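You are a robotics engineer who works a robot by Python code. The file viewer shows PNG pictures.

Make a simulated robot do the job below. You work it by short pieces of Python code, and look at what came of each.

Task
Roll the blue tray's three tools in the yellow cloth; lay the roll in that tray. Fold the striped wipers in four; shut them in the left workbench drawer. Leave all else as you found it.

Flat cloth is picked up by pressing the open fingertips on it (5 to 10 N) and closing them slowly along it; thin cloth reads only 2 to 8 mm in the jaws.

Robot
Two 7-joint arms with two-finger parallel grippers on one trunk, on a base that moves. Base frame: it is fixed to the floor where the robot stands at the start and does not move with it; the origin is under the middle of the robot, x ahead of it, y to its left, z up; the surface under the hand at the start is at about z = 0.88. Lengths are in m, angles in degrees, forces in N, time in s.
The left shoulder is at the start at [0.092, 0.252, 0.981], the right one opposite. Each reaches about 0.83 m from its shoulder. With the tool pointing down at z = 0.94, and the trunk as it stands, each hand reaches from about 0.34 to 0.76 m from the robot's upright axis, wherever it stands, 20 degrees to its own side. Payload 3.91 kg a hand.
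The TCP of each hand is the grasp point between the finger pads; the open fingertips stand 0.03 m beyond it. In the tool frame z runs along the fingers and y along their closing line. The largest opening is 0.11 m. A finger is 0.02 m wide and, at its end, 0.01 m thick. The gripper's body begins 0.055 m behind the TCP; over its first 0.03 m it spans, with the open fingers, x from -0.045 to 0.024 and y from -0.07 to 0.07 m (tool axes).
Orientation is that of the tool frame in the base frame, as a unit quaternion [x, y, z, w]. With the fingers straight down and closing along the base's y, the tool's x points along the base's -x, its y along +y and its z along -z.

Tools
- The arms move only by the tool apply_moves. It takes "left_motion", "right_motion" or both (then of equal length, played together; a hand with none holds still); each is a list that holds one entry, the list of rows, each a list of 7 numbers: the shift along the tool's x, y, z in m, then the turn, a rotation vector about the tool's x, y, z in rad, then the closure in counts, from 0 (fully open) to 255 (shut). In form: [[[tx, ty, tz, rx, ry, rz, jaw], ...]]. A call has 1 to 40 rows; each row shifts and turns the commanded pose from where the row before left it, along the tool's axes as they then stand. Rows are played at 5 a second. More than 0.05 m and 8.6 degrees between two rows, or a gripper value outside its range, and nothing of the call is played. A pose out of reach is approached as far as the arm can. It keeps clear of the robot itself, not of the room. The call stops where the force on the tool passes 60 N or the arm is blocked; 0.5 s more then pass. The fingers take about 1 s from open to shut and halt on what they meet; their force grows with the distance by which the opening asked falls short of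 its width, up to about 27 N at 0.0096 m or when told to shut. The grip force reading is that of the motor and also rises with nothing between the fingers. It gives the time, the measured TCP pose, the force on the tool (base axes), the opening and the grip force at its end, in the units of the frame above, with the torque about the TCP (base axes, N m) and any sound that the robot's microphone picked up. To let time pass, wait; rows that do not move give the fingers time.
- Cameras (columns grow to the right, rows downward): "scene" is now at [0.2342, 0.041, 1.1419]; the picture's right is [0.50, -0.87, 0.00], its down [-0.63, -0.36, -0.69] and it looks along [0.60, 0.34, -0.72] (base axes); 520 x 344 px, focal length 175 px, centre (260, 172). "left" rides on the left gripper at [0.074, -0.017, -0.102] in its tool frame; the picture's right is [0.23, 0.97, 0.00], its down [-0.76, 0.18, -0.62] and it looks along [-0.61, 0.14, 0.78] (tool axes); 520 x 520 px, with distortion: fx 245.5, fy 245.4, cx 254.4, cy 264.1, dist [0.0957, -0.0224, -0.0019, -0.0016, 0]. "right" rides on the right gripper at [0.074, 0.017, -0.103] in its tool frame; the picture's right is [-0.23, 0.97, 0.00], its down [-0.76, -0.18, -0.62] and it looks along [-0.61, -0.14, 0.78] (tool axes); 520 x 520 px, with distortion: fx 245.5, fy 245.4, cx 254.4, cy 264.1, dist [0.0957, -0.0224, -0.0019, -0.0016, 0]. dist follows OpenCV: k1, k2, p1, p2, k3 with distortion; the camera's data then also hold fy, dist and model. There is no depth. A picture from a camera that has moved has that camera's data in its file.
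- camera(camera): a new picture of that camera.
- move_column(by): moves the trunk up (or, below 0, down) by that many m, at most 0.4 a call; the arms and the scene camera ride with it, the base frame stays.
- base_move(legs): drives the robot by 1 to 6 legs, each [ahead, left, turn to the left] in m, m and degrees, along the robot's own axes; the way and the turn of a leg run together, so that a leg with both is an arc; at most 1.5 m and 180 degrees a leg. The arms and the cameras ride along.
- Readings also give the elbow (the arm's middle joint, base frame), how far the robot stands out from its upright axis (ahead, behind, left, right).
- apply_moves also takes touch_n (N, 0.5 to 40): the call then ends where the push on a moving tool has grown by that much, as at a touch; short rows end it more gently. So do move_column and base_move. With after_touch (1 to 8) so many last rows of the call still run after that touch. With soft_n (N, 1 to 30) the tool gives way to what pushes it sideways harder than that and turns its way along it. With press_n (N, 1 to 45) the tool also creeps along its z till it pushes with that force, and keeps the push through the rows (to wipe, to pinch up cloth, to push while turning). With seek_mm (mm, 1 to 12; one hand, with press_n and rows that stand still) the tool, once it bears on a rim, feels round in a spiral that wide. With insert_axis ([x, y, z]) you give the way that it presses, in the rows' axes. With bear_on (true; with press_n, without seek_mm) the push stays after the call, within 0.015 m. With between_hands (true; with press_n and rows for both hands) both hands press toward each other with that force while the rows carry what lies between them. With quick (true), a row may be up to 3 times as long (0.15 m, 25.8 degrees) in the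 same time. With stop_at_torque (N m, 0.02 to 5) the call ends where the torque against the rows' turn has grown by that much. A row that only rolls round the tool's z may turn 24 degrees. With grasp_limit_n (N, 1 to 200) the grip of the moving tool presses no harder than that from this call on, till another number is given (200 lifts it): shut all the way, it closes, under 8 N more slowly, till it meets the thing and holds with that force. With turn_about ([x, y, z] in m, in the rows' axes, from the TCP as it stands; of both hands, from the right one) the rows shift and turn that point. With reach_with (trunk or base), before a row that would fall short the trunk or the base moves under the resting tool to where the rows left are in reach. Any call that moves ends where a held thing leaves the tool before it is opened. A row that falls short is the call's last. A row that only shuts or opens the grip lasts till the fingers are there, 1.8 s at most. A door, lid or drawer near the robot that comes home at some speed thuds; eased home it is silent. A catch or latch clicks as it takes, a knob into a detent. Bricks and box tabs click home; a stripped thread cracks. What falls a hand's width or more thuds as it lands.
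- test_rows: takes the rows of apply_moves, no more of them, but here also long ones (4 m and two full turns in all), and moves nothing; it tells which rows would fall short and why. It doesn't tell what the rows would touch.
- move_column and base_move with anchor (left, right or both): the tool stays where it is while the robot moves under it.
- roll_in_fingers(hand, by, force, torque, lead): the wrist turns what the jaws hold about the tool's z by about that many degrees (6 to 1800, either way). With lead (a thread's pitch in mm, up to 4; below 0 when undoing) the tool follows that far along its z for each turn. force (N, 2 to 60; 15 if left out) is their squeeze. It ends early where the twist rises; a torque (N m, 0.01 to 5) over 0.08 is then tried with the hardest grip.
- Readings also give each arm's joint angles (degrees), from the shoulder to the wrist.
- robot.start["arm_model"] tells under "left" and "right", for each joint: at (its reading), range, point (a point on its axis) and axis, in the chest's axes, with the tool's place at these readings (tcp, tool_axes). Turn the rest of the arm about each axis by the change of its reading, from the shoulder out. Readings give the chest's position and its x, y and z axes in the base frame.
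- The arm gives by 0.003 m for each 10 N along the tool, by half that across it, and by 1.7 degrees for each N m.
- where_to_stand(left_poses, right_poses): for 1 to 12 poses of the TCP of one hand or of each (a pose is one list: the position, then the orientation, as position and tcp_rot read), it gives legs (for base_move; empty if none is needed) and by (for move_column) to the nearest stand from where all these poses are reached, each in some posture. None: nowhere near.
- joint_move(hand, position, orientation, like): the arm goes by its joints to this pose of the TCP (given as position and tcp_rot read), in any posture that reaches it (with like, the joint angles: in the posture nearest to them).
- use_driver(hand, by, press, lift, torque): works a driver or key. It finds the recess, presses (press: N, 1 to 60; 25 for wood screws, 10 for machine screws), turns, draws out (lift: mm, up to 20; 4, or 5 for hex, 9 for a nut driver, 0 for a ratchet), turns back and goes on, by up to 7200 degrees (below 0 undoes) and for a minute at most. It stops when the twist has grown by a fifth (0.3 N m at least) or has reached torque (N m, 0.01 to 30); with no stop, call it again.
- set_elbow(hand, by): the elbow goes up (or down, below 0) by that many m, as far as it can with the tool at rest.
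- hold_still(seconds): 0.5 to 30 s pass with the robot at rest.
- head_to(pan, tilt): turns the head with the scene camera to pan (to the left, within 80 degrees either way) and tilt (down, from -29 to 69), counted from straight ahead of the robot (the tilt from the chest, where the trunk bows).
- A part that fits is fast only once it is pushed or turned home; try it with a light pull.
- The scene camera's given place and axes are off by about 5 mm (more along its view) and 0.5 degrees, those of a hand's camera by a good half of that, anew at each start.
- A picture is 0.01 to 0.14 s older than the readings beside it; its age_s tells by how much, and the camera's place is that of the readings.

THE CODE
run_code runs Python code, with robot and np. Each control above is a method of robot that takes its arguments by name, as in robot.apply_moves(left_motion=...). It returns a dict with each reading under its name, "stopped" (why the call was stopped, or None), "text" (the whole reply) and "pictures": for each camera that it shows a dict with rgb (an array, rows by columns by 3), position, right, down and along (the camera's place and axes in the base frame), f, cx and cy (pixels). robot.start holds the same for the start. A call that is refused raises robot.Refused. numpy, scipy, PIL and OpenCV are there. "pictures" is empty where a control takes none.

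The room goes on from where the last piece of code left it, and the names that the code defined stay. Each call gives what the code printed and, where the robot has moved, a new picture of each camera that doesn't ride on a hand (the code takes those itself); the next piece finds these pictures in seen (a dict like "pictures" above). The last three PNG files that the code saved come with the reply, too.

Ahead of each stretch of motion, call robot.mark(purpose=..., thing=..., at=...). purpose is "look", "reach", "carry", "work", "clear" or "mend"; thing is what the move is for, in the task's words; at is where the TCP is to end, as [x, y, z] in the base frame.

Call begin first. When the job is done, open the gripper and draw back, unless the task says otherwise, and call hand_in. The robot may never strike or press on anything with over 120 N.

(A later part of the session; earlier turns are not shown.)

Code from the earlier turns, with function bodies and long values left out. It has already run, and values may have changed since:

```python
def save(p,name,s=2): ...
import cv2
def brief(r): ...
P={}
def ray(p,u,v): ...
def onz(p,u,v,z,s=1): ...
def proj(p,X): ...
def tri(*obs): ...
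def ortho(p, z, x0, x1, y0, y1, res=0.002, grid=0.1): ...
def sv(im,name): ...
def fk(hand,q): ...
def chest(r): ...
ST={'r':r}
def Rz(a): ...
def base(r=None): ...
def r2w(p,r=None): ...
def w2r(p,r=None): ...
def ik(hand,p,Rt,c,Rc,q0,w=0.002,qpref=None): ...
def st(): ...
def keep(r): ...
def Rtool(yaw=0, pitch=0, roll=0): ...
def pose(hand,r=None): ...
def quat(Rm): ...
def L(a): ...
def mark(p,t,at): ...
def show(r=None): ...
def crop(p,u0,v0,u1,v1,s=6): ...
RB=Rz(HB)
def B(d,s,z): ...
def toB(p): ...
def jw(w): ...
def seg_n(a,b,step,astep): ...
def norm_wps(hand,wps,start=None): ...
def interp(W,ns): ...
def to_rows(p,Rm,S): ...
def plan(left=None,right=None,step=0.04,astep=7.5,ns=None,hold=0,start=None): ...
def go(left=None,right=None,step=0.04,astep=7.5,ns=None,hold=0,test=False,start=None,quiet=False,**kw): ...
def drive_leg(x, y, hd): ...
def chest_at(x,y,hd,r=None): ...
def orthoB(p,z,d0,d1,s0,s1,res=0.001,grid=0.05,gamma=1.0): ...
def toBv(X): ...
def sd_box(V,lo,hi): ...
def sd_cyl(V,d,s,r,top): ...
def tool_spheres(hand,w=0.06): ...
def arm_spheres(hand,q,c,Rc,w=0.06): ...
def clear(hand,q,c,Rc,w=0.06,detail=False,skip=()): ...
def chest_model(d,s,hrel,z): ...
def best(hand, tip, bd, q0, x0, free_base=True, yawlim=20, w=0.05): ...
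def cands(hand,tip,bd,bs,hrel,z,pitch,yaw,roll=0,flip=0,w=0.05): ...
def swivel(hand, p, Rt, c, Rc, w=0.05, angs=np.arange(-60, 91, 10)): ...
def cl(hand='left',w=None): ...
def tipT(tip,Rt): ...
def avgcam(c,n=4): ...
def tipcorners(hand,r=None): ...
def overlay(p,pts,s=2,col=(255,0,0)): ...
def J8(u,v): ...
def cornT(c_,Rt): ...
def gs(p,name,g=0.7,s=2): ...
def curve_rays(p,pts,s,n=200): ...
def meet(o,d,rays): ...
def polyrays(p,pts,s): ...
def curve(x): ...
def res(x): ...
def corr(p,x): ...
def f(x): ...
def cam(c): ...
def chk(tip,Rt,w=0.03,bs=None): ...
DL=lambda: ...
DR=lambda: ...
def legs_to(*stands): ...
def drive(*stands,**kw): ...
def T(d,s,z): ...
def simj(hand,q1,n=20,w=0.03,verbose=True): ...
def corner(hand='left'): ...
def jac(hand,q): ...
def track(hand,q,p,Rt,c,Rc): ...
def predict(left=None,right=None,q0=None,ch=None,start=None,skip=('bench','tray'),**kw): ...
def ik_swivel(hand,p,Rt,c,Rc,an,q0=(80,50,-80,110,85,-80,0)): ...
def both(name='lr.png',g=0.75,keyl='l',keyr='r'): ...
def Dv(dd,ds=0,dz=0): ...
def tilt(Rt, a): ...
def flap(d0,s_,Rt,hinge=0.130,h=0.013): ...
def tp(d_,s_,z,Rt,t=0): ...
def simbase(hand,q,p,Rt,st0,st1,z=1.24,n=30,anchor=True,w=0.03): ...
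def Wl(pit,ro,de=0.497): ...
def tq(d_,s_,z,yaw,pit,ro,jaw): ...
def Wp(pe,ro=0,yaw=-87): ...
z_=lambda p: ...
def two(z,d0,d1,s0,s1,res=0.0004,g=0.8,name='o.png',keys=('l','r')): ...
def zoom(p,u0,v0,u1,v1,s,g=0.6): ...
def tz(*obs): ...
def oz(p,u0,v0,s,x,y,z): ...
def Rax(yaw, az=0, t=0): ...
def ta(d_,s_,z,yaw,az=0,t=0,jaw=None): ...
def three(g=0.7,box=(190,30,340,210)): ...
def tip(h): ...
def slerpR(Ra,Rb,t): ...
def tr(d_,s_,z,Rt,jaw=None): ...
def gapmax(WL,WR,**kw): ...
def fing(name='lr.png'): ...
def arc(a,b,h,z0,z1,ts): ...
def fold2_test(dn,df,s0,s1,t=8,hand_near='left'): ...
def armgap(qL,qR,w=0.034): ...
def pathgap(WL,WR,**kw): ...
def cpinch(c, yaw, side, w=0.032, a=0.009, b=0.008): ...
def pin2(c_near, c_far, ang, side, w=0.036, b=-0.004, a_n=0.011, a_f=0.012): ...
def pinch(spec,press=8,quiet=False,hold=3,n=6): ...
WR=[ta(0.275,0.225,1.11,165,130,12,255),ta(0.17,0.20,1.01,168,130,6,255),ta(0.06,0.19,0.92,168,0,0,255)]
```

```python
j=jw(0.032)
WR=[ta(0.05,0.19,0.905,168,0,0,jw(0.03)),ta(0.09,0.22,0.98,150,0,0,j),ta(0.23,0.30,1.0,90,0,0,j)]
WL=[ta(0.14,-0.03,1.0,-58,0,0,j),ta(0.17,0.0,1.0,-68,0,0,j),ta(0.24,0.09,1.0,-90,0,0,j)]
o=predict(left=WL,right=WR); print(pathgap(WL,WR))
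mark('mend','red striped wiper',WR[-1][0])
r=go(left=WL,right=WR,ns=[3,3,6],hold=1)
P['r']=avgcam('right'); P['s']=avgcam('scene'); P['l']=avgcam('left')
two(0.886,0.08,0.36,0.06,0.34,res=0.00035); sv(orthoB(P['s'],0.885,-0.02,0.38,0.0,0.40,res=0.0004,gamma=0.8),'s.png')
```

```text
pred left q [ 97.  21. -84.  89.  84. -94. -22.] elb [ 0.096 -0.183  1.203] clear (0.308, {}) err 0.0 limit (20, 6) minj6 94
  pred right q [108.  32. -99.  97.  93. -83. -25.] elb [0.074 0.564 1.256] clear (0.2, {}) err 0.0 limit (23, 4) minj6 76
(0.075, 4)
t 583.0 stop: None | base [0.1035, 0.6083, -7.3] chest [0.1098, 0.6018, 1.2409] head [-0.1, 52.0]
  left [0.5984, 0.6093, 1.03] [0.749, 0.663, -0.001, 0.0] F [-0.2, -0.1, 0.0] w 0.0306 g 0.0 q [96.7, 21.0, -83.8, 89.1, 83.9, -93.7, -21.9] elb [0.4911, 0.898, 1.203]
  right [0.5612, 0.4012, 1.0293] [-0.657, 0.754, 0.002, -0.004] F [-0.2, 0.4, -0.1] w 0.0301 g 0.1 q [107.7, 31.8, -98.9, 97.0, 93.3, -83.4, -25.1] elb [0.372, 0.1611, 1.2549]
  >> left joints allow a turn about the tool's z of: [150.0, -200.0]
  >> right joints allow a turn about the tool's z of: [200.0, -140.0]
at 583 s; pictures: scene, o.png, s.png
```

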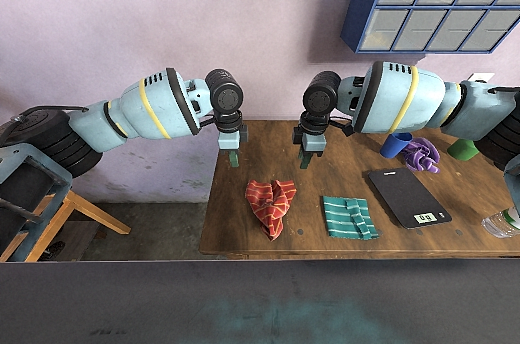

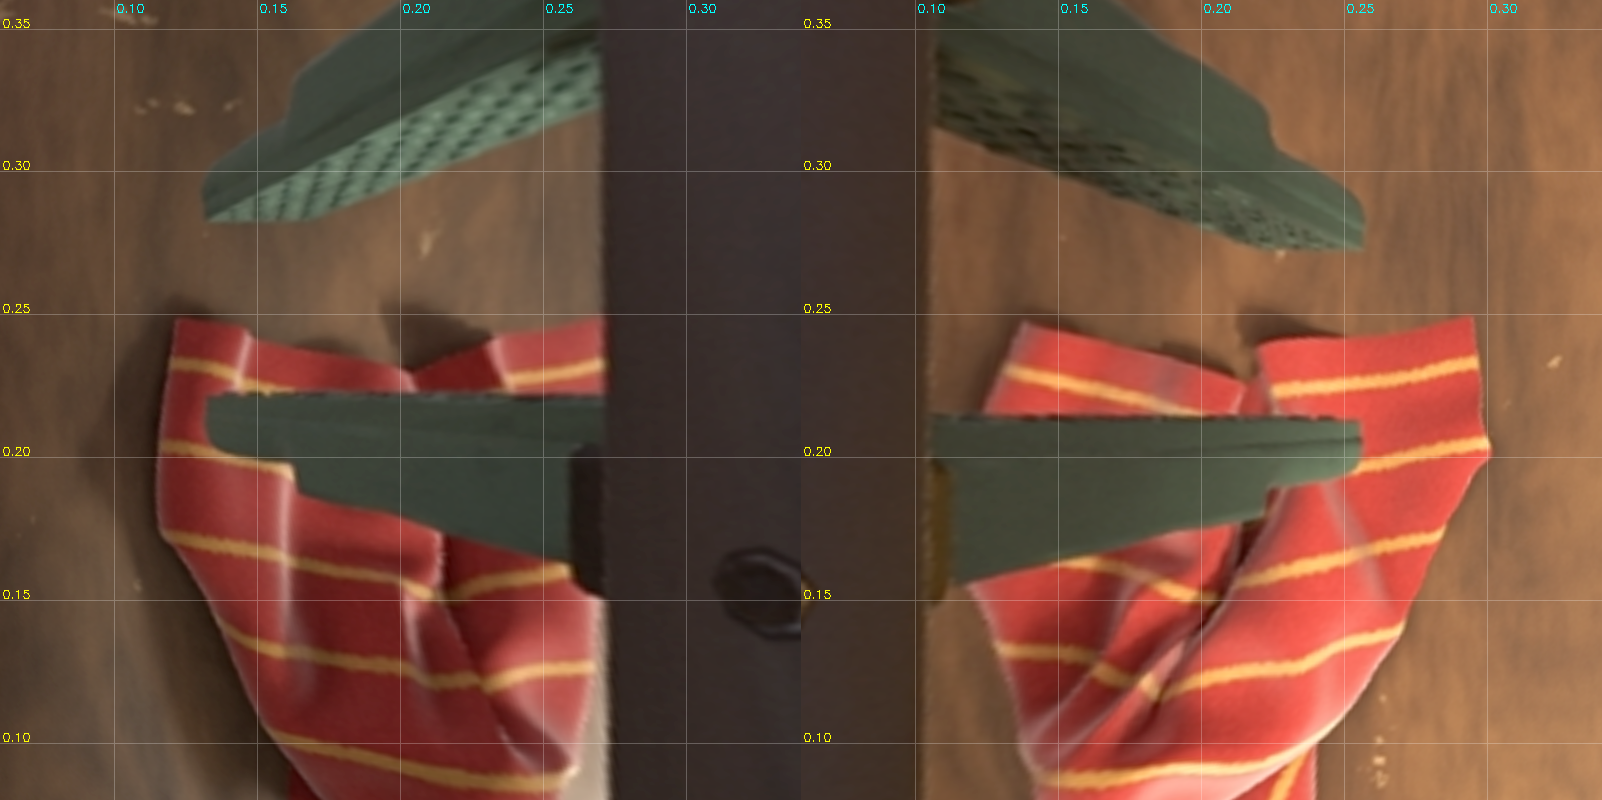

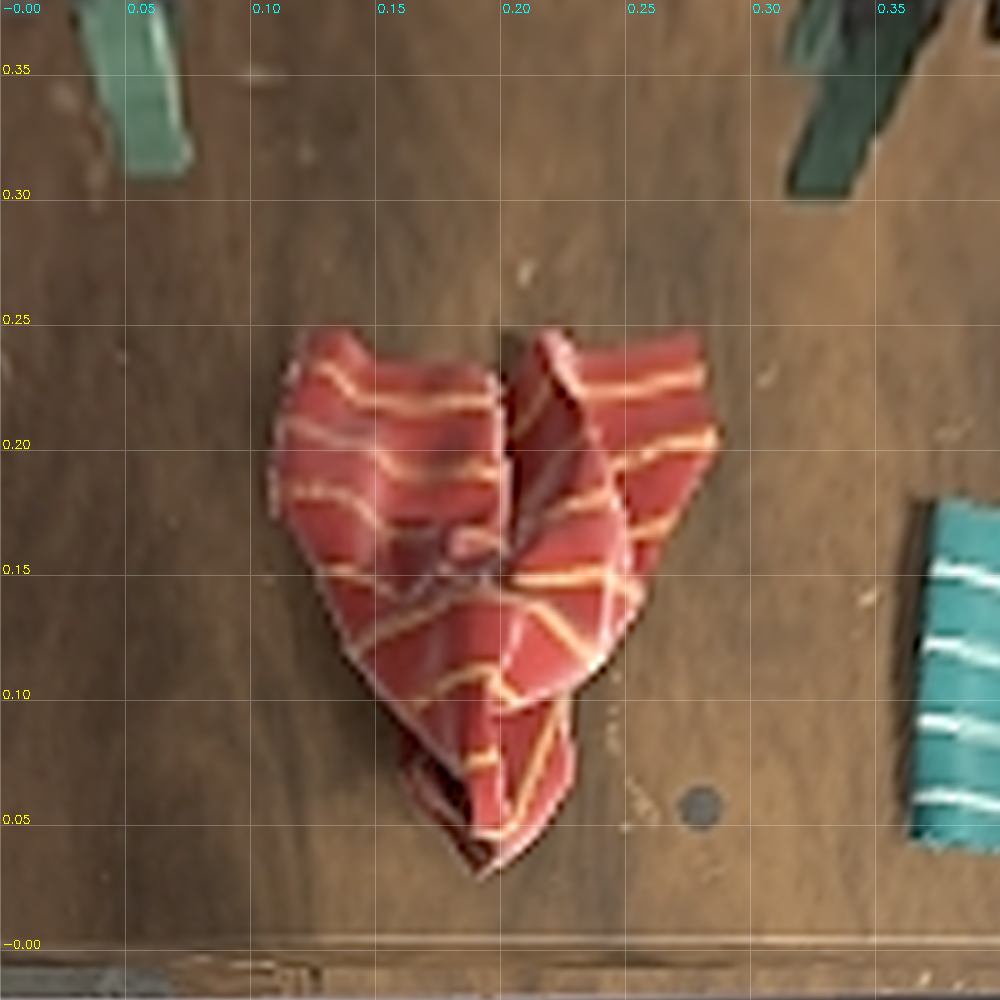

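```python
show()
```

```text
t 583.0 stop: None | base [0.1035, 0.6083, -7.3] chest [0.1098, 0.6018, 1.2409] head [-0.1, 52.0]
  left [0.5984, 0.6093, 1.03] [0.749, 0.663, -0.001, 0.0] F [-0.2, -0.1, 0.0] w 0.0306 g 0.0 q [96.7, 21.0, -83.8, 89.1, 83.9, -93.7, -21.9] elb [0.4911, 0.898, 1.203]
  right [0.5612, 0.4012, 1.0293] [-0.657, 0.754, 0.002, -0.004] F [-0.2, 0.4, -0.1] w 0.0301 g 0.1 q [107.7, 31.8, -98.9, 97.0, 93.3, -83.4, -25.1] elb [0.372, 0.1611, 1.2549]
  >> left joints allow a turn about the tool's z of: [150.0, -200.0]
  >> right joints allow a turn about the tool's z of: [200.0, -140.0]
at 583 s; pictures: none, as the robot has not moved
```

```python
P['s']=avgcam('scene'); P['r']=avgcam('right'); P['l']=avgcam('left')
sv(zoom(P['s'],60,0,460,260,4,0.7),'s.png')
sv(np.hstack([orthoB(P[k],0.884,-0.02,0.40,0.0,0.42,res=0.0005,gamma=0.7) for k in ('l','r')]),'o.png')
sv(np.hstack([zoom(P['l'],0,0,520,400,1.8,0.6),zoom(P['r'],0,0,520,400,1.8,0.8)]) if False else np.hstack([zoom(P['l'],30,0,490,360,2,0.6),zoom(P['r'],30,0,490,360,2,0.8)]),'lr.png')
```

```text
at 583 s; pictures: s.png, o.png, lr.png
```

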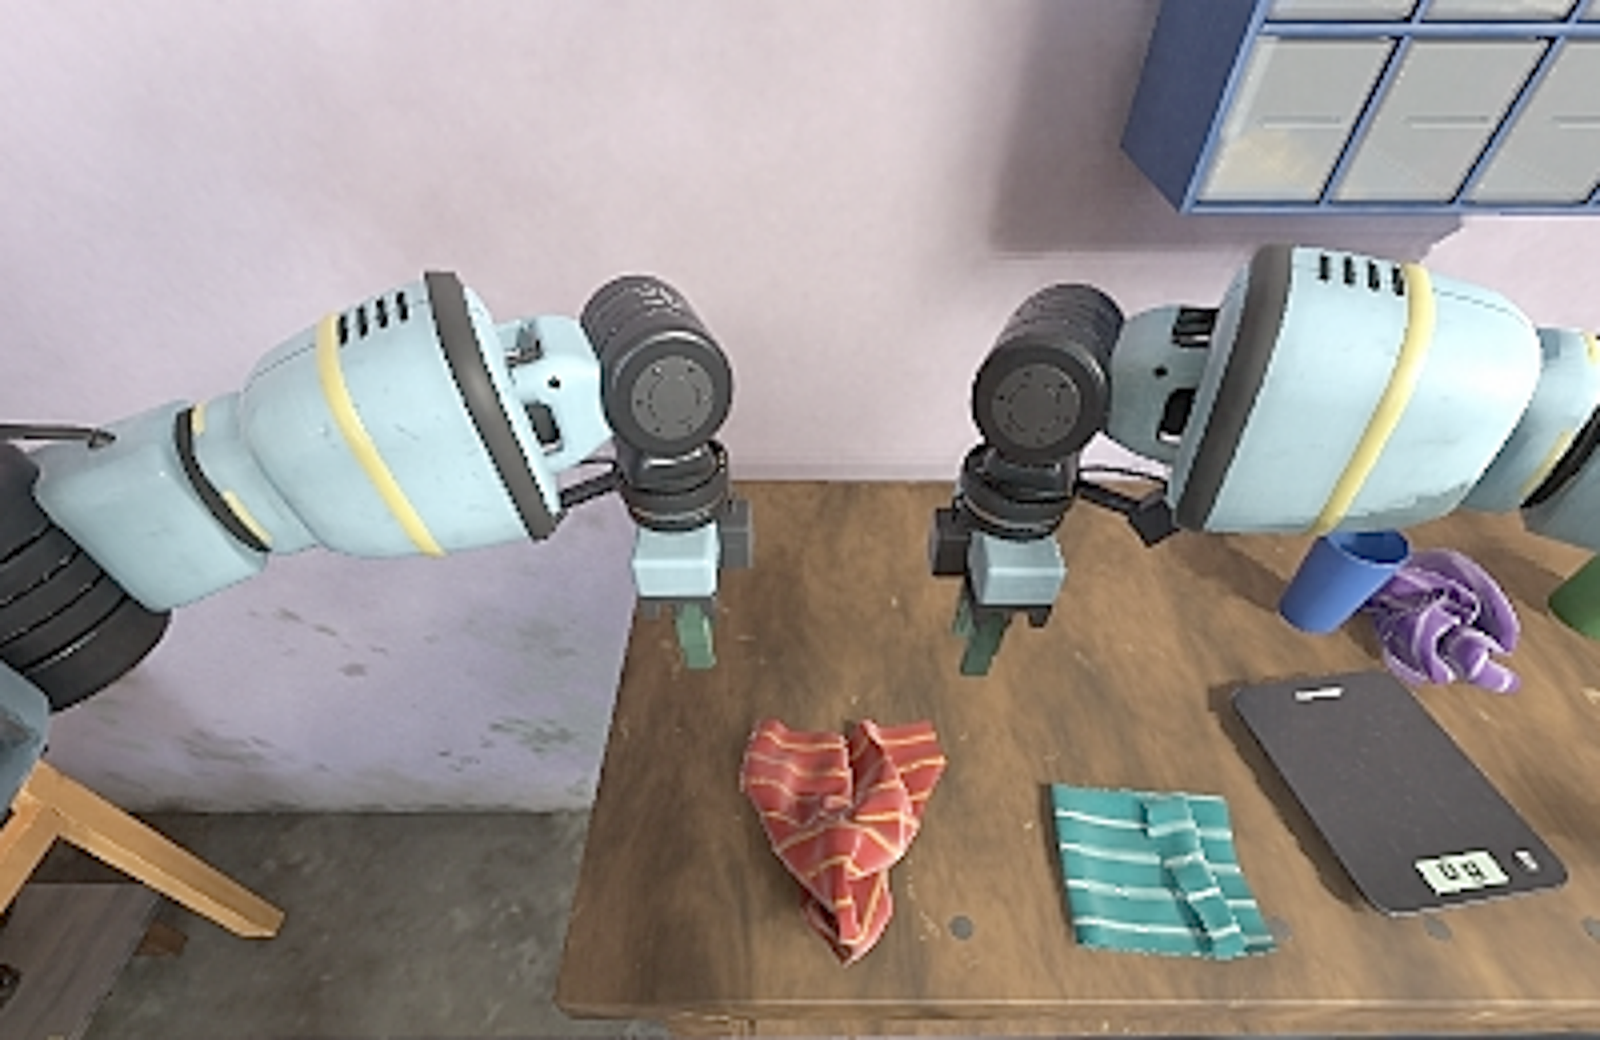

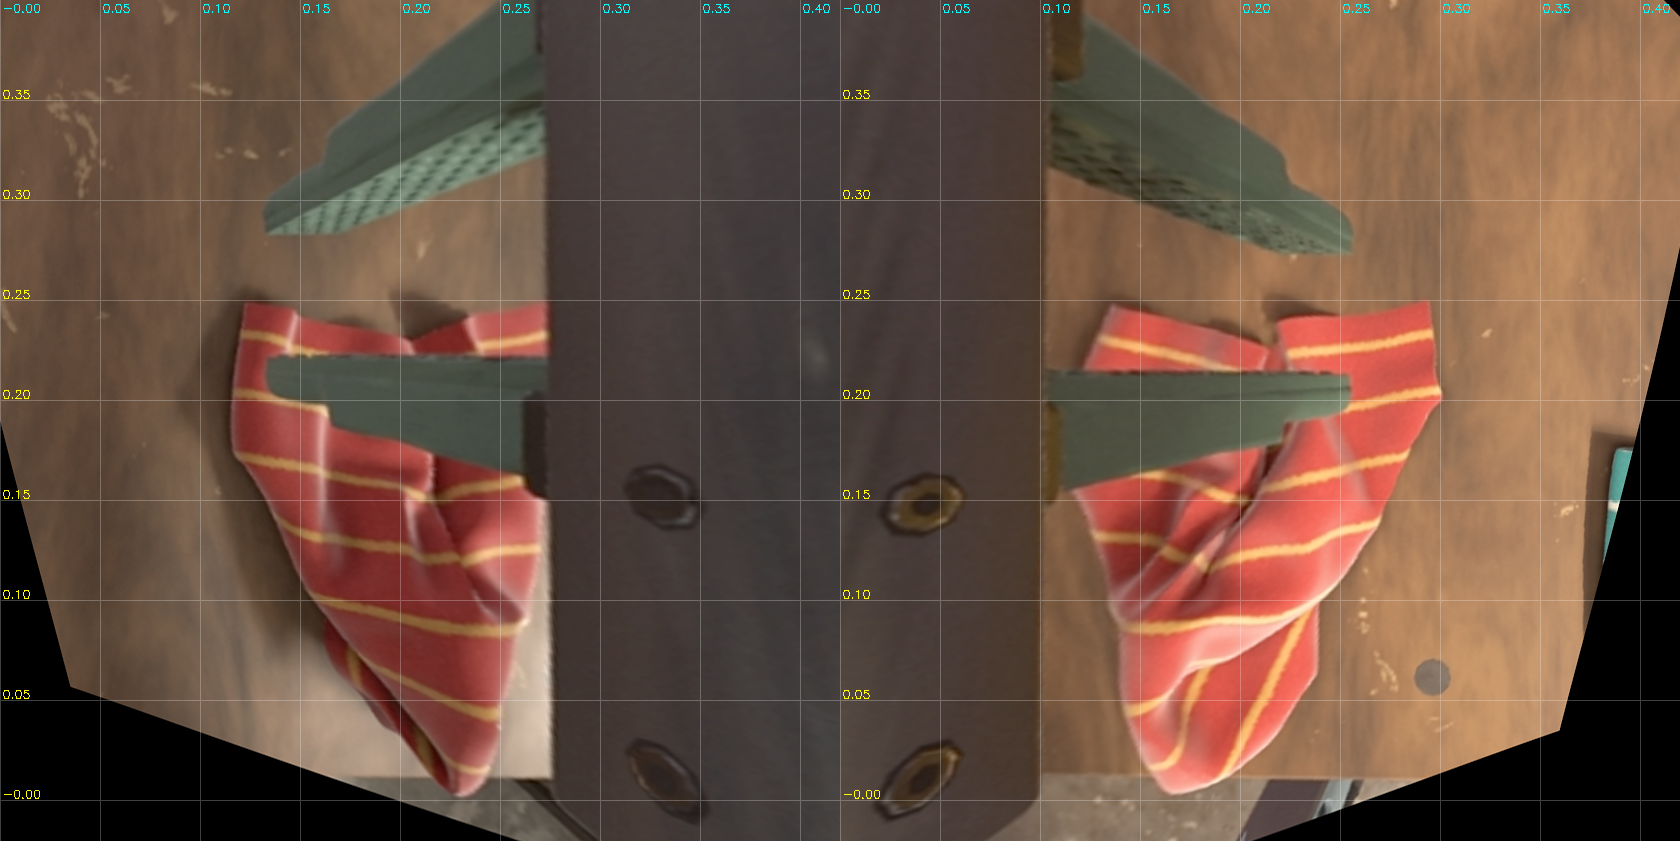

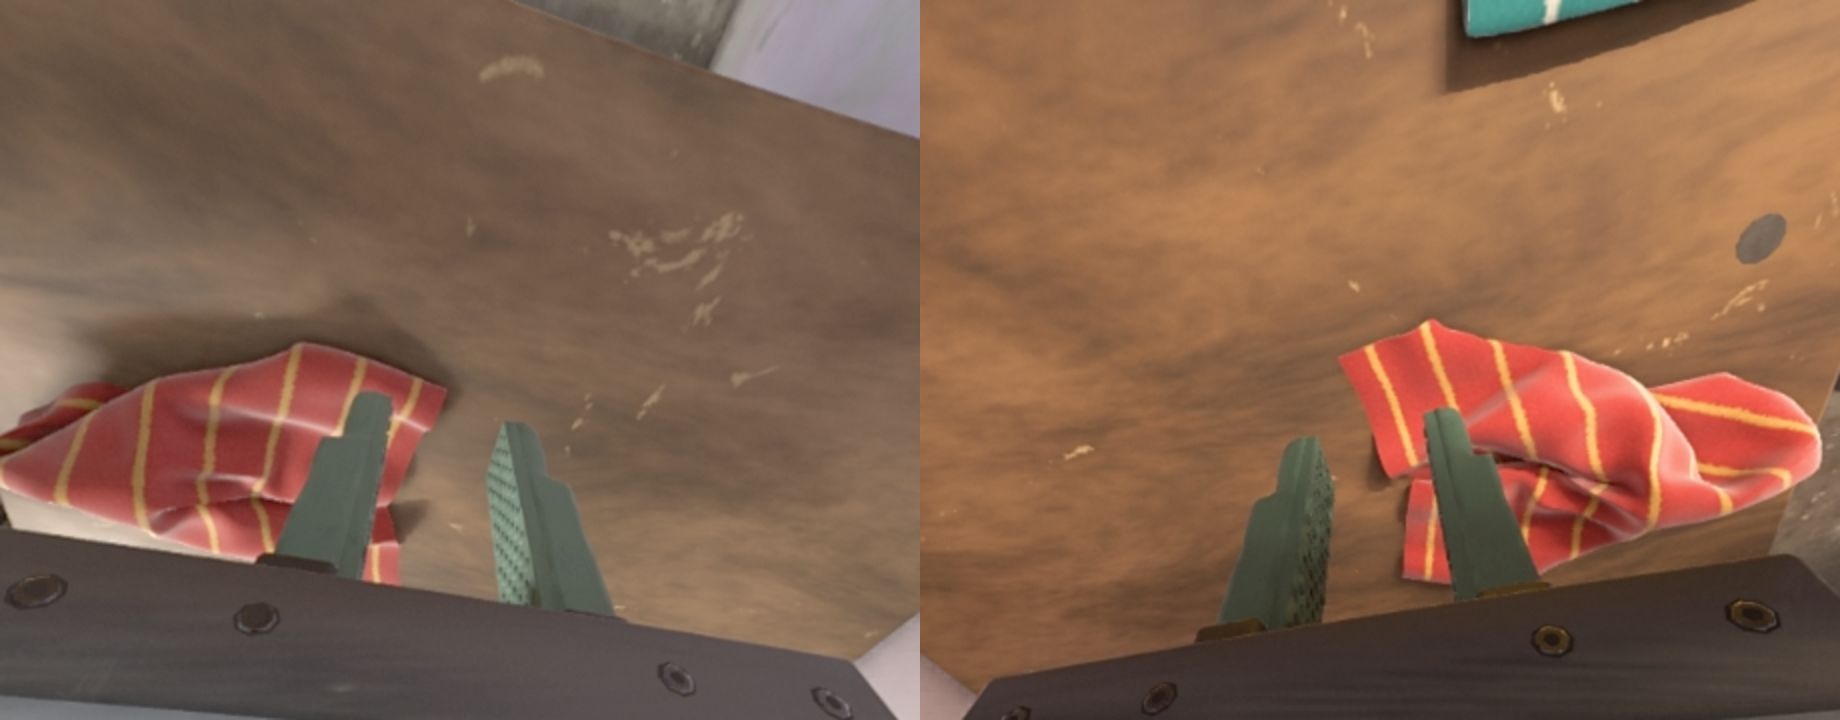

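```python
sv(zoom(P['l'],160,160,280,300,8,0.5),'a.png'); sv(zoom(P['r'],220,150,340,300,8,0.7),'b.png'); sv(zoom(P['s'],235,165,305,215,18,0.7),'c.png')
```

```text
at 583 s; pictures: a.png, b.png, c.png
```

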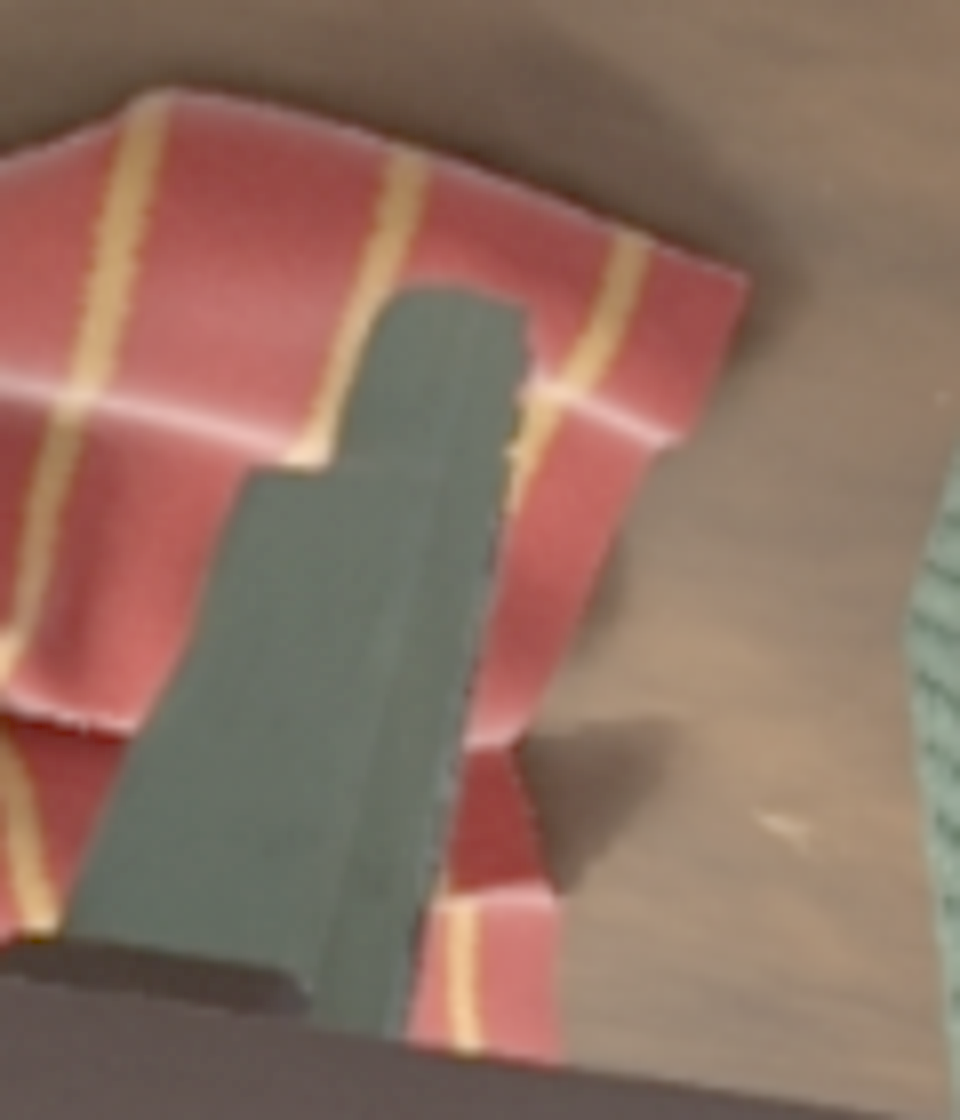

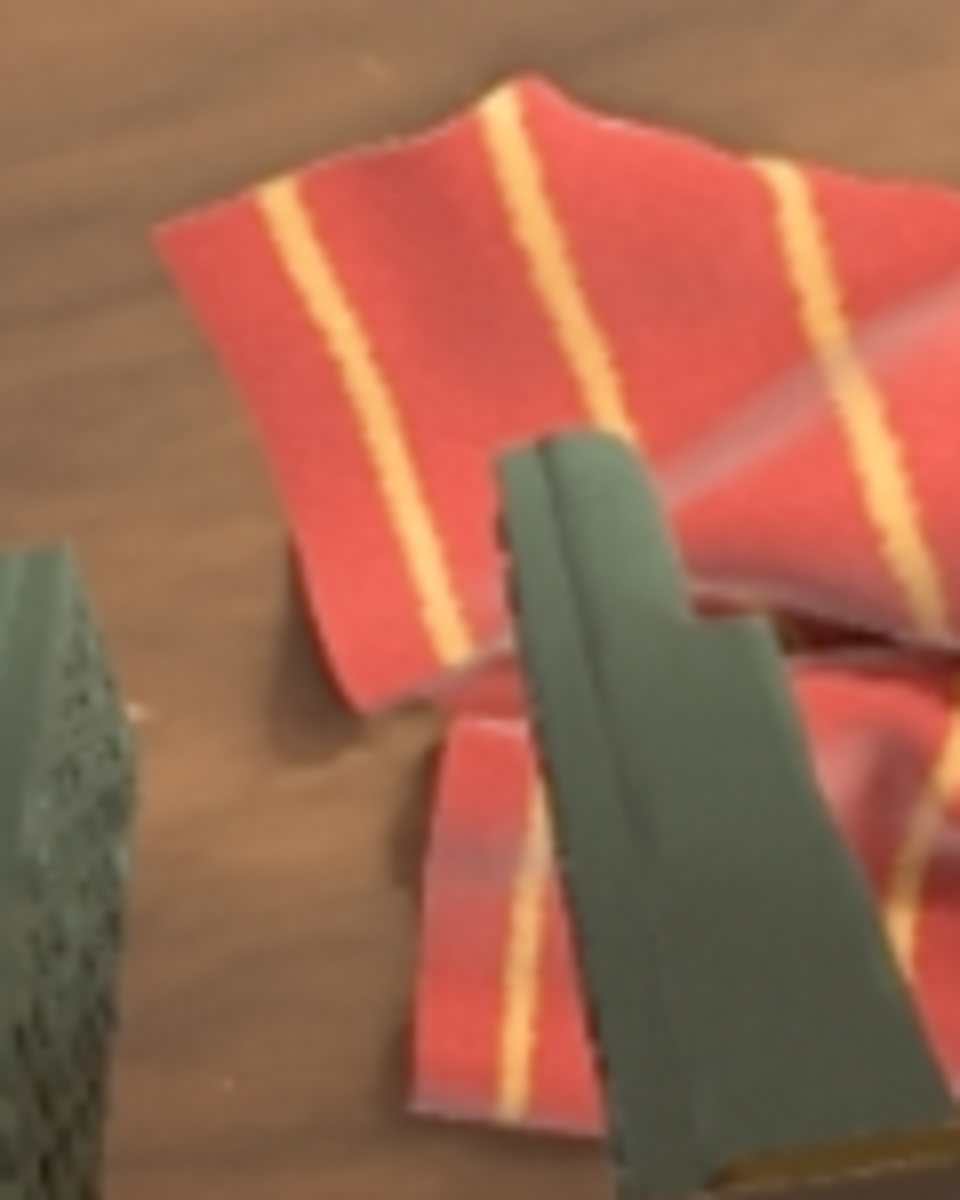

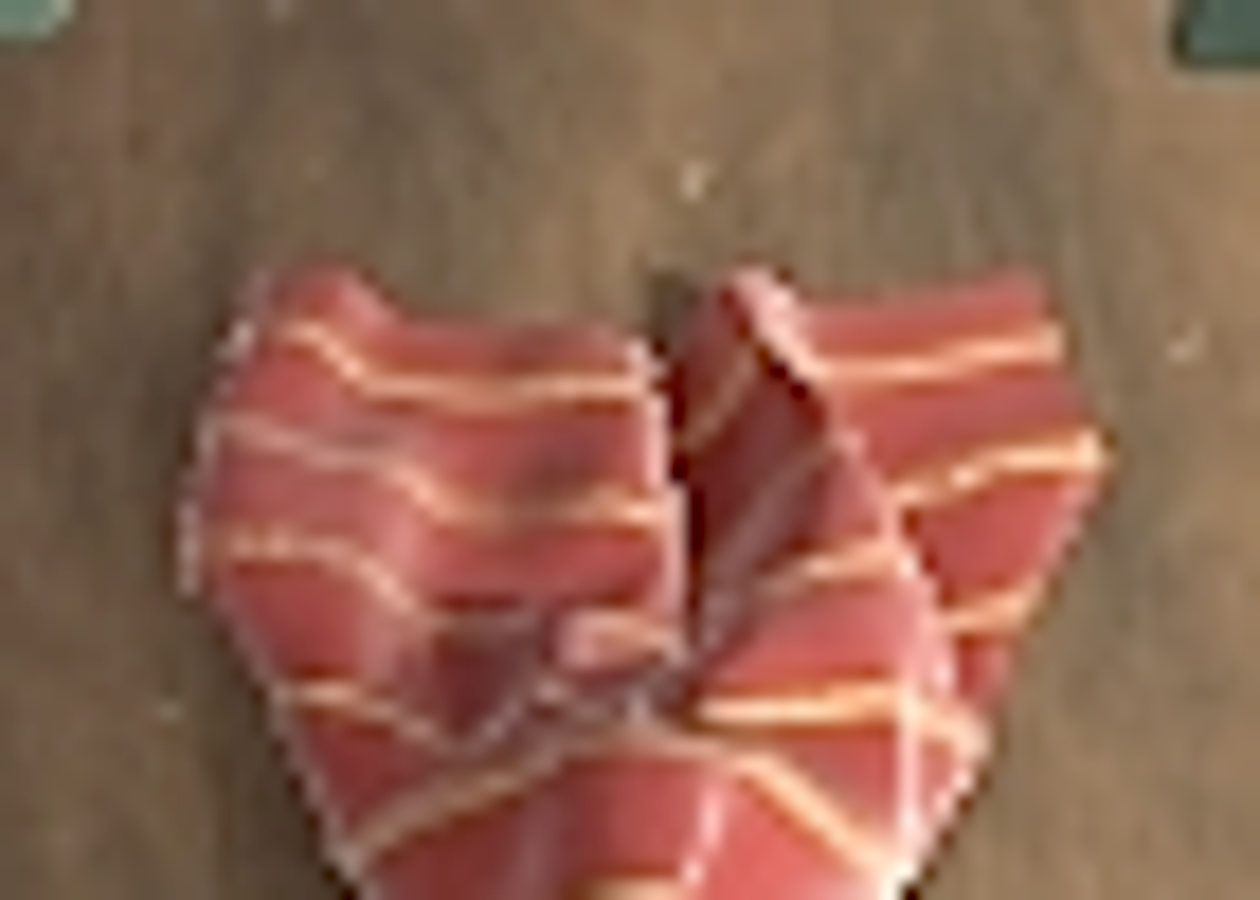

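```python
Lc=lambda x,y:(P['l'],160,160,8,x,y); Rc=lambda x,y:(P['r'],220,150,8,x,y); Sc=lambda x,y:(P['s'],235,165,18,x,y)
print('Lcorner',tz(Lc(748,278),Sc(245,300)), oz(*Lc(748,278),0.884))
print('ridge',tz(Lc(670,442),Sc(340,268)),tz(Lc(670,442),Rc(410,1108)))
print('valley',tz(Lc(510,748),Sc(630,335)),tz(Lc(510,748),Rc(450,720)))
print('pleat',tz(Lc(555,895),Sc(745,268)),tz(Lc(555,895),Rc(365,715)))
print('Rcorner',tz(Rc(152,230),Sc(1035,270)),oz(*Rc(152,230),0.882), oz(*Sc(1035,270),0.882))
print('L stripe1 end',oz(*Lc(632,235),0.886),'s2',oz(*Lc(412,155),0.886),'s3',oz(*Lc(160,92),0.886))
print('tz s2',tz(Lc(412,155),Sc(205,425)),'s3',tz(Lc(160,92),Sc(190,555)))
```

```text
Lcorner (array([0.2466, 0.1201, 0.8812]), [0.0039, 0.0039]) [0.2487 0.1224 0.884 ]
ridge (array([0.2412, 0.1388, 0.898 ]), [0.0021, 0.0021]) (array([0.2448, 0.1439, 0.8919]), [0.0018, 0.0018])
valley (array([0.2282, 0.1962, 0.8935]), [0.0022, 0.0022]) (array([0.2282, 0.2099, 0.8779]), [0.0017, 0.0017])
pleat (array([0.2396, 0.2187, 0.8996]), [0.0016, 0.0016]) (array([0.2393, 0.2244, 0.8947]), [0.0018, 0.0018])
Rcorner (array([0.2554, 0.2852, 0.8683]), [0.0049, 0.0049]) [0.25   0.2935 0.882 ] [0.2499 0.2791 0.882 ]
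L stripe1 end [0.2328 0.1195 0.886 ] s2 [0.2043 0.1161 0.886 ] s3 [0.1739 0.116  0.886 ]
tz s2 (array([0.2048, 0.1123, 0.8947]), [0.0004, 0.0004]) s3 (array([0.1755, 0.1114, 0.8958]), [0.0009, 0.0009])
at 583 s; pictures: none, as the robot has not moved
```

```python
cL,eL=cpinch((0.247,0.121),-102,1,w=0.034); cR,eR=cpinch((0.250,0.2935),97,-1,w=0.034)
print(cL,eL,cR,eR)
WL=[ta(cL[0]+0.004,cL[1]-0.004,0.93,-102,jaw=jw(0.034)),ta(*cL,0.905,-102,jaw=jw(0.034))]
WR=[ta(cR[0]+0.002,cR[1]+0.002,0.93,97,jaw=jw(0.034)),ta(*cR,0.905,97,jaw=jw(0.034))]
print(pathgap(WL,WR))
go(left=WL,right=WR,test=True)
mark('mend','red striped wiper',WR[-1][0])
go(left=WL,right=WR)
fing()
```

```text
[0.2187 0.1242] [-0.9781 -0.2079] [0.2221 0.2879] [-0.9925  0.1219]
(0.051, 2)
3 rows: every row is in reach
t 584.1 stop: None | base [0.1036, 0.6083, -7.3] chest [0.1096, 0.6018, 1.2418] head [-0.1, 52.0]
  left [0.5737, 0.5763, 0.9358] [0.817, 0.576, -0.001, 0.0] F [-0.4, 0.6, -0.2] w 0.0337 g 0.0 q [88.5, 16.1, -89.4, 86.7, 76.3, -85.8, -31.1] elb [0.4849, 0.8701, 1.155]
  right [0.5558, 0.4142, 0.9353] [-0.706, 0.708, -0.004, 0.001] F [-0.5, 0.3, -0.3] w 0.0342 g 0.1 q [99.2, 29.0, -104.0, 95.1, 84.6, -74.6, -30.1] elb [0.3802, 0.1749, 1.2099]
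  >> left joints allow a turn about the tool's z of: [140.0, -220.0]
  >> right joints allow a turn about the tool's z of: [200.0, -140.0]
at 584 s; pictures: scene, lr.png
```

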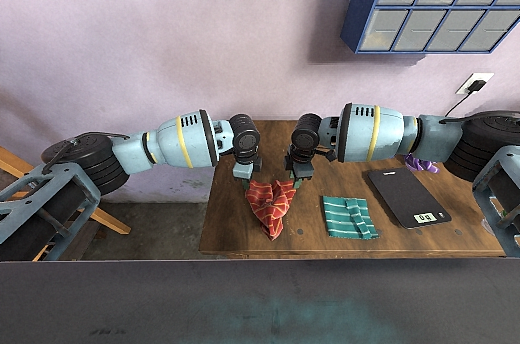

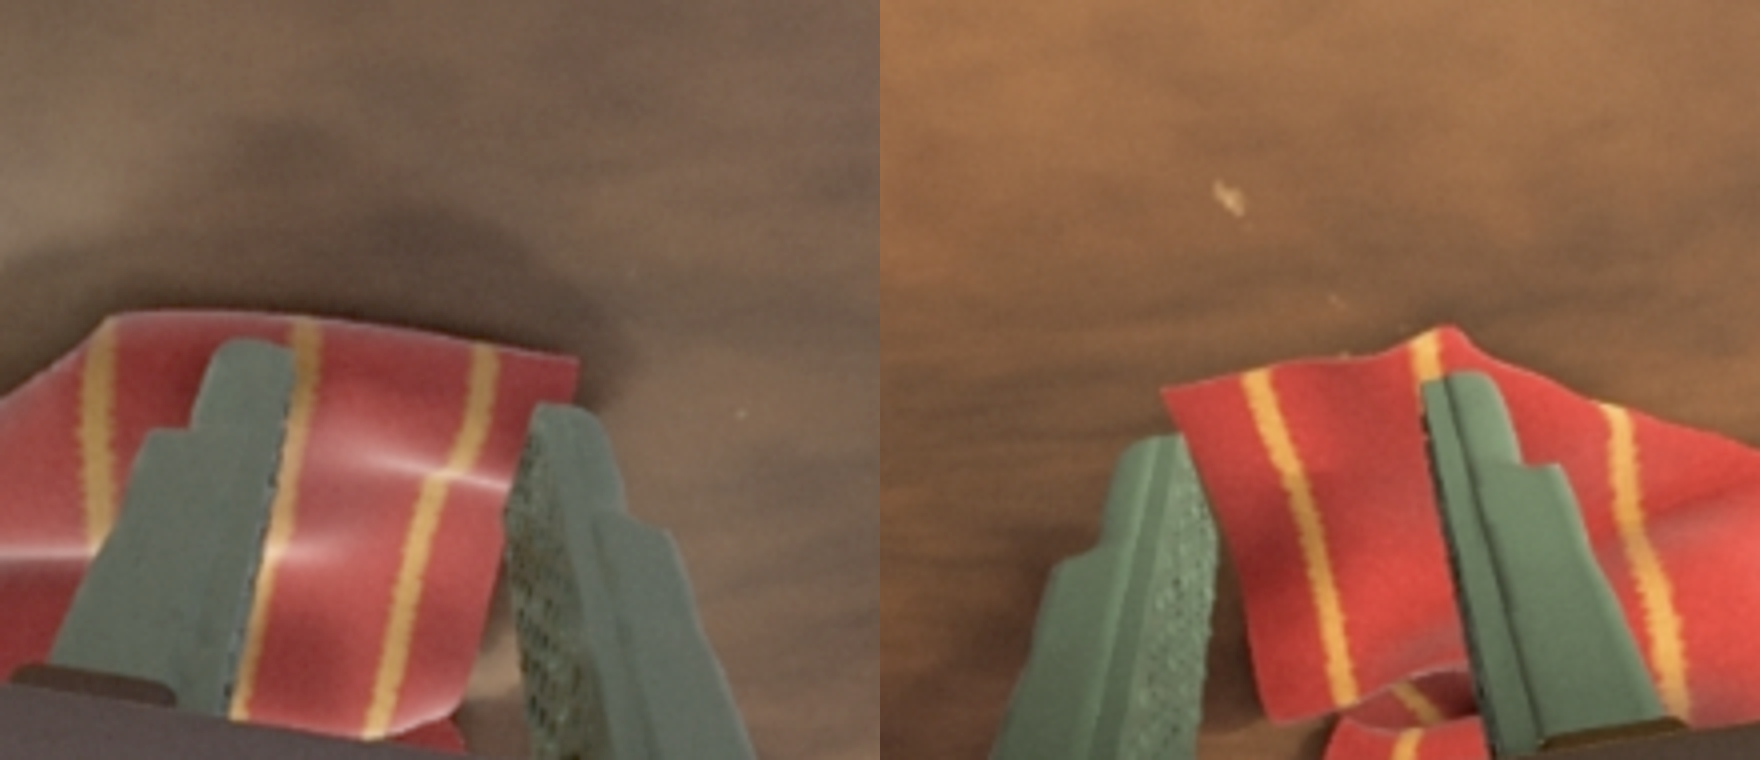

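```python
def foot(h,key,z=0.884,half=0.06,res=0.00018,g=0.7,at=None):
    p,Rt=pose(h); w=ST['r'][h+'_gripper_width']+0.004; t=tip(h) if at is None else at
    t=np.array(t); 
    if at is None and abs(t[2]-(p+0.03*Rt.as_matrix()[:,2] if hasattr(Rt,'as_matrix') else p+0.03*Rt[:,2])[2])<1e-3: pass
    M=Rt.as_matrix() if hasattr(Rt,'as_matrix') else Rt
    c=p+0.03*M[:,2]; cb=toB(c)
    d0,d1,s0,s1=cb[0]-half,cb[0]+half,cb[1]-half,cb[1]+half
    im=np.ascontiguousarray(orthoB(P[key],z,d0,d1,s0,s1,res=res,grid=0.02,gamma=g))
    for sg in (1,-1):
        pts=[toB(c+x*M[:,0]+sg*y*M[:,1]) for x,y in ((-.01,w/2),(.01,w/2),(.01,w/2+.008),(-.01,w/2+.008))]
        cv2.polylines(im,[np.array([[(q[1]-s0)/res,(d1-q[0])/res] for q in pts],np.int32)],True,(255,255,255),2)
    return im
def feet(z=0.884,**k):
    P['l']=cam('left'); P['r']=cam('right'); sv(np.hstack([foot('left','l',z,g=0.6,**k)[:660,:660],foot('right','r',z,g=0.8,**k)[:660,:660]]),'o.png')
P['l0']=P['l']; feet()
```

```text
at 584 s; pictures: o.png
```

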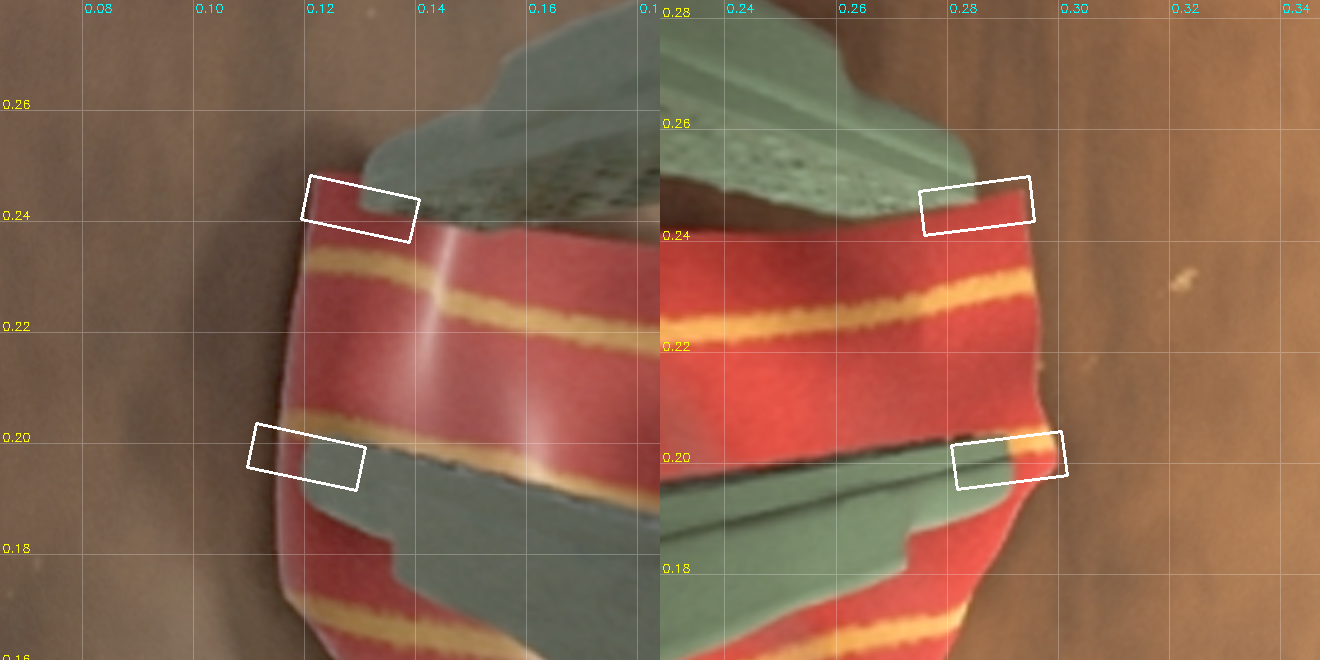

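```python
cL2=cL+np.array([-0.002,0.0]); cR2=cR+np.array([-0.003,-0.001])
go(left=[ta(*cL2,0.888,-102,jaw=jw(0.034))],right=[ta(*cR2,0.888,97,jaw=jw(0.034))],quiet=True)
def Dv3(e,k): return RB@np.array([e[0]*k,-e[1]*k,0])
r=pinch({'left':Dv3(eL,0.008),'right':Dv3(eR,0.008)})
fing()
print(toB(pose('left')[0]),toB(pose('right')[0]))
```

```text
t 588.0 stop: None | base [0.1035, 0.6083, -7.3] chest [0.109, 0.6021, 1.2415] head [-0.1, 52.0]
  left [0.5637, 0.5802, 0.9087] [0.818, 0.576, 0.0, 0.003] F [1.1, -0.4, 8.7] w 0.0026 g 25.8 q [85.8, 16.8, -90.6, 88.0, 73.4, -83.6, -30.1] elb [0.4801, 0.8751, 1.1388]
  right [0.5445, 0.4174, 0.9096] [-0.705, 0.709, 0.001, 0.004] F [0.9, 0.3, 6.6] w 0.0 g 19.7 q [96.3, 29.2, -104.5, 95.9, 82.0, -72.5, -28.4] elb [0.3771, 0.1739, 1.1929]
  >> left joints allow a turn about the tool's z of: [140.0, -220.0]
  >> right joints allow a turn about the tool's z of: [200.0, -140.0]
  !! left off by [ 0.0009 -0.0008 -0.0084]
  !! right off by [ 0.0007  0.0006 -0.0085]
[0.2094 0.1227 0.9087] [0.2114 0.2866 0.9096]
at 588 s; pictures: scene, lr.png
```

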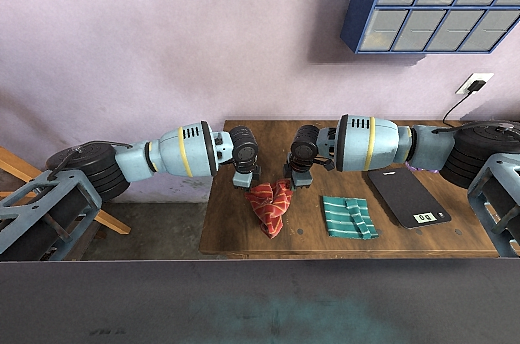

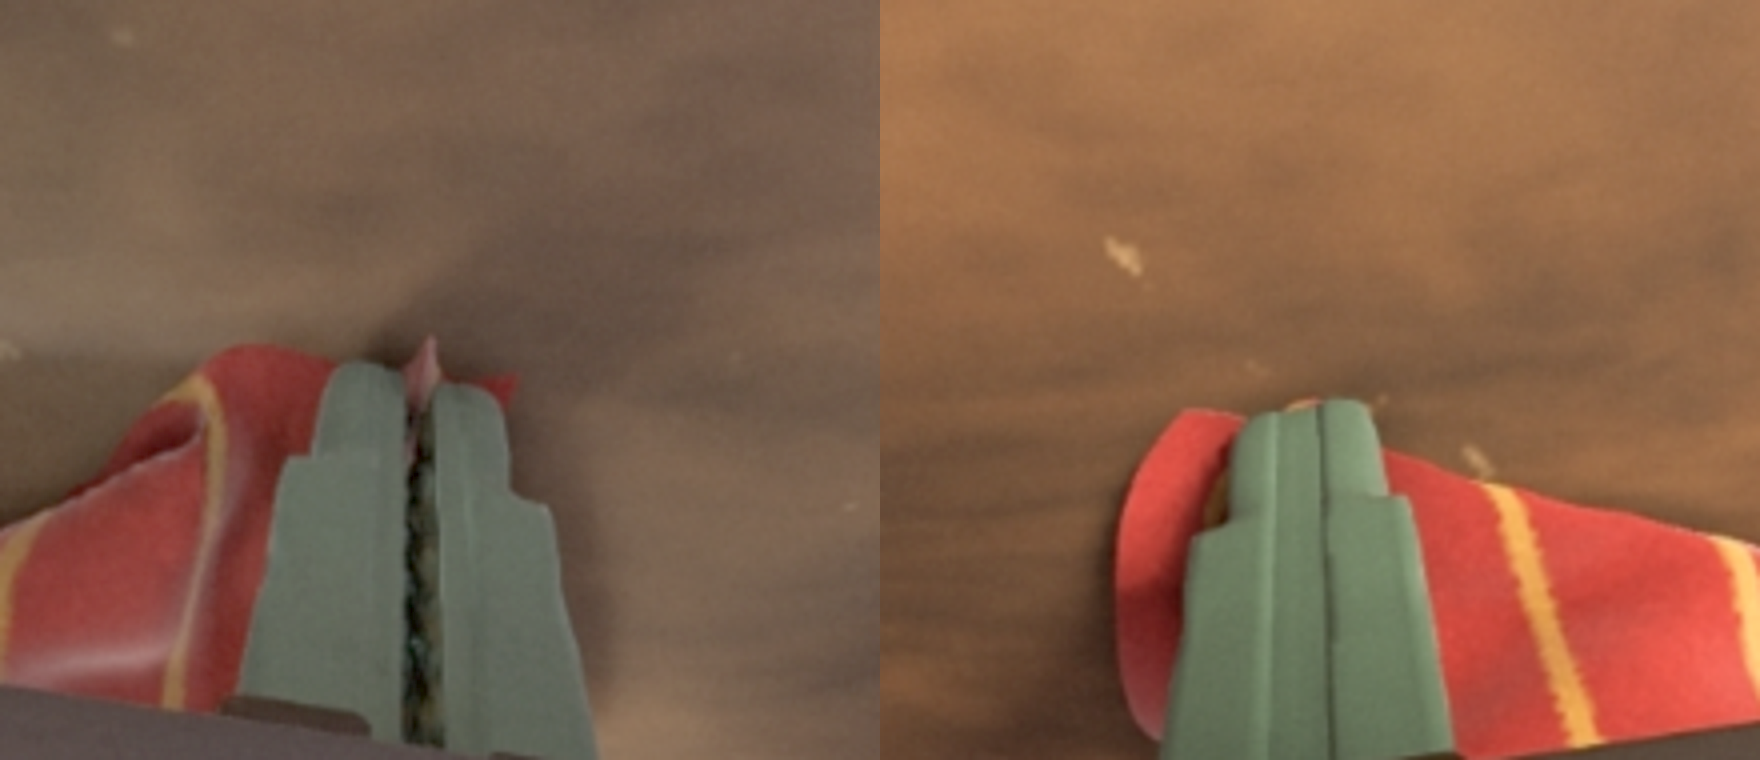

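```python
mark('mend','red striped wiper',ta(*cR2,0.905,97)[0])
go(left=[ta(0.2094,0.1227,0.884,-102,jaw=255)],right=[ta(0.214,0.2866,0.895,97,jaw=255),ta(*cR2,0.908,97,jaw=jw(0.04))] ,hold=2) if False else None
pl=pose('left')
go(left=[(pl[0]+[0,0,0.002],pl[1],255),(pl[0]+[0,0,0.004],pl[1],255)],right=[ta(0.212,0.2866,0.895,97,jaw=255),ta(0.216,0.287,0.908,97,jaw=jw(0.04))],hold=2)
feet(); fing()
```

```text
t 588.8 stop: None | base [0.1035, 0.6083, -7.3] chest [0.1097, 0.6016, 1.2416] head [-0.1, 52.0]
  left [0.5636, 0.5811, 0.9092] [0.818, 0.576, -0.001, 0.001] F [-0.7, 0.1, -0.2] w 0.0024 g 26.5 q [85.9, 16.9, -90.5, 88.1, 73.7, -84.0, -30.1] elb [0.4801, 0.8761, 1.1402]
  right [0.5484, 0.4156, 0.936] [-0.704, 0.71, 0.002, -0.002] F [-0.6, 0.1, 0.4] w 0.0399 g 0.0 q [98.5, 29.6, -102.9, 96.5, 84.4, -75.6, -29.0] elb [0.3781, 0.1719, 1.206]
  >> left joints allow a turn about the tool's z of: [140.0, -220.0]
  >> right joints allow a turn about the tool's z of: [200.0, -140.0]
at 589 s; pictures: scene, o.png, lr.png
```

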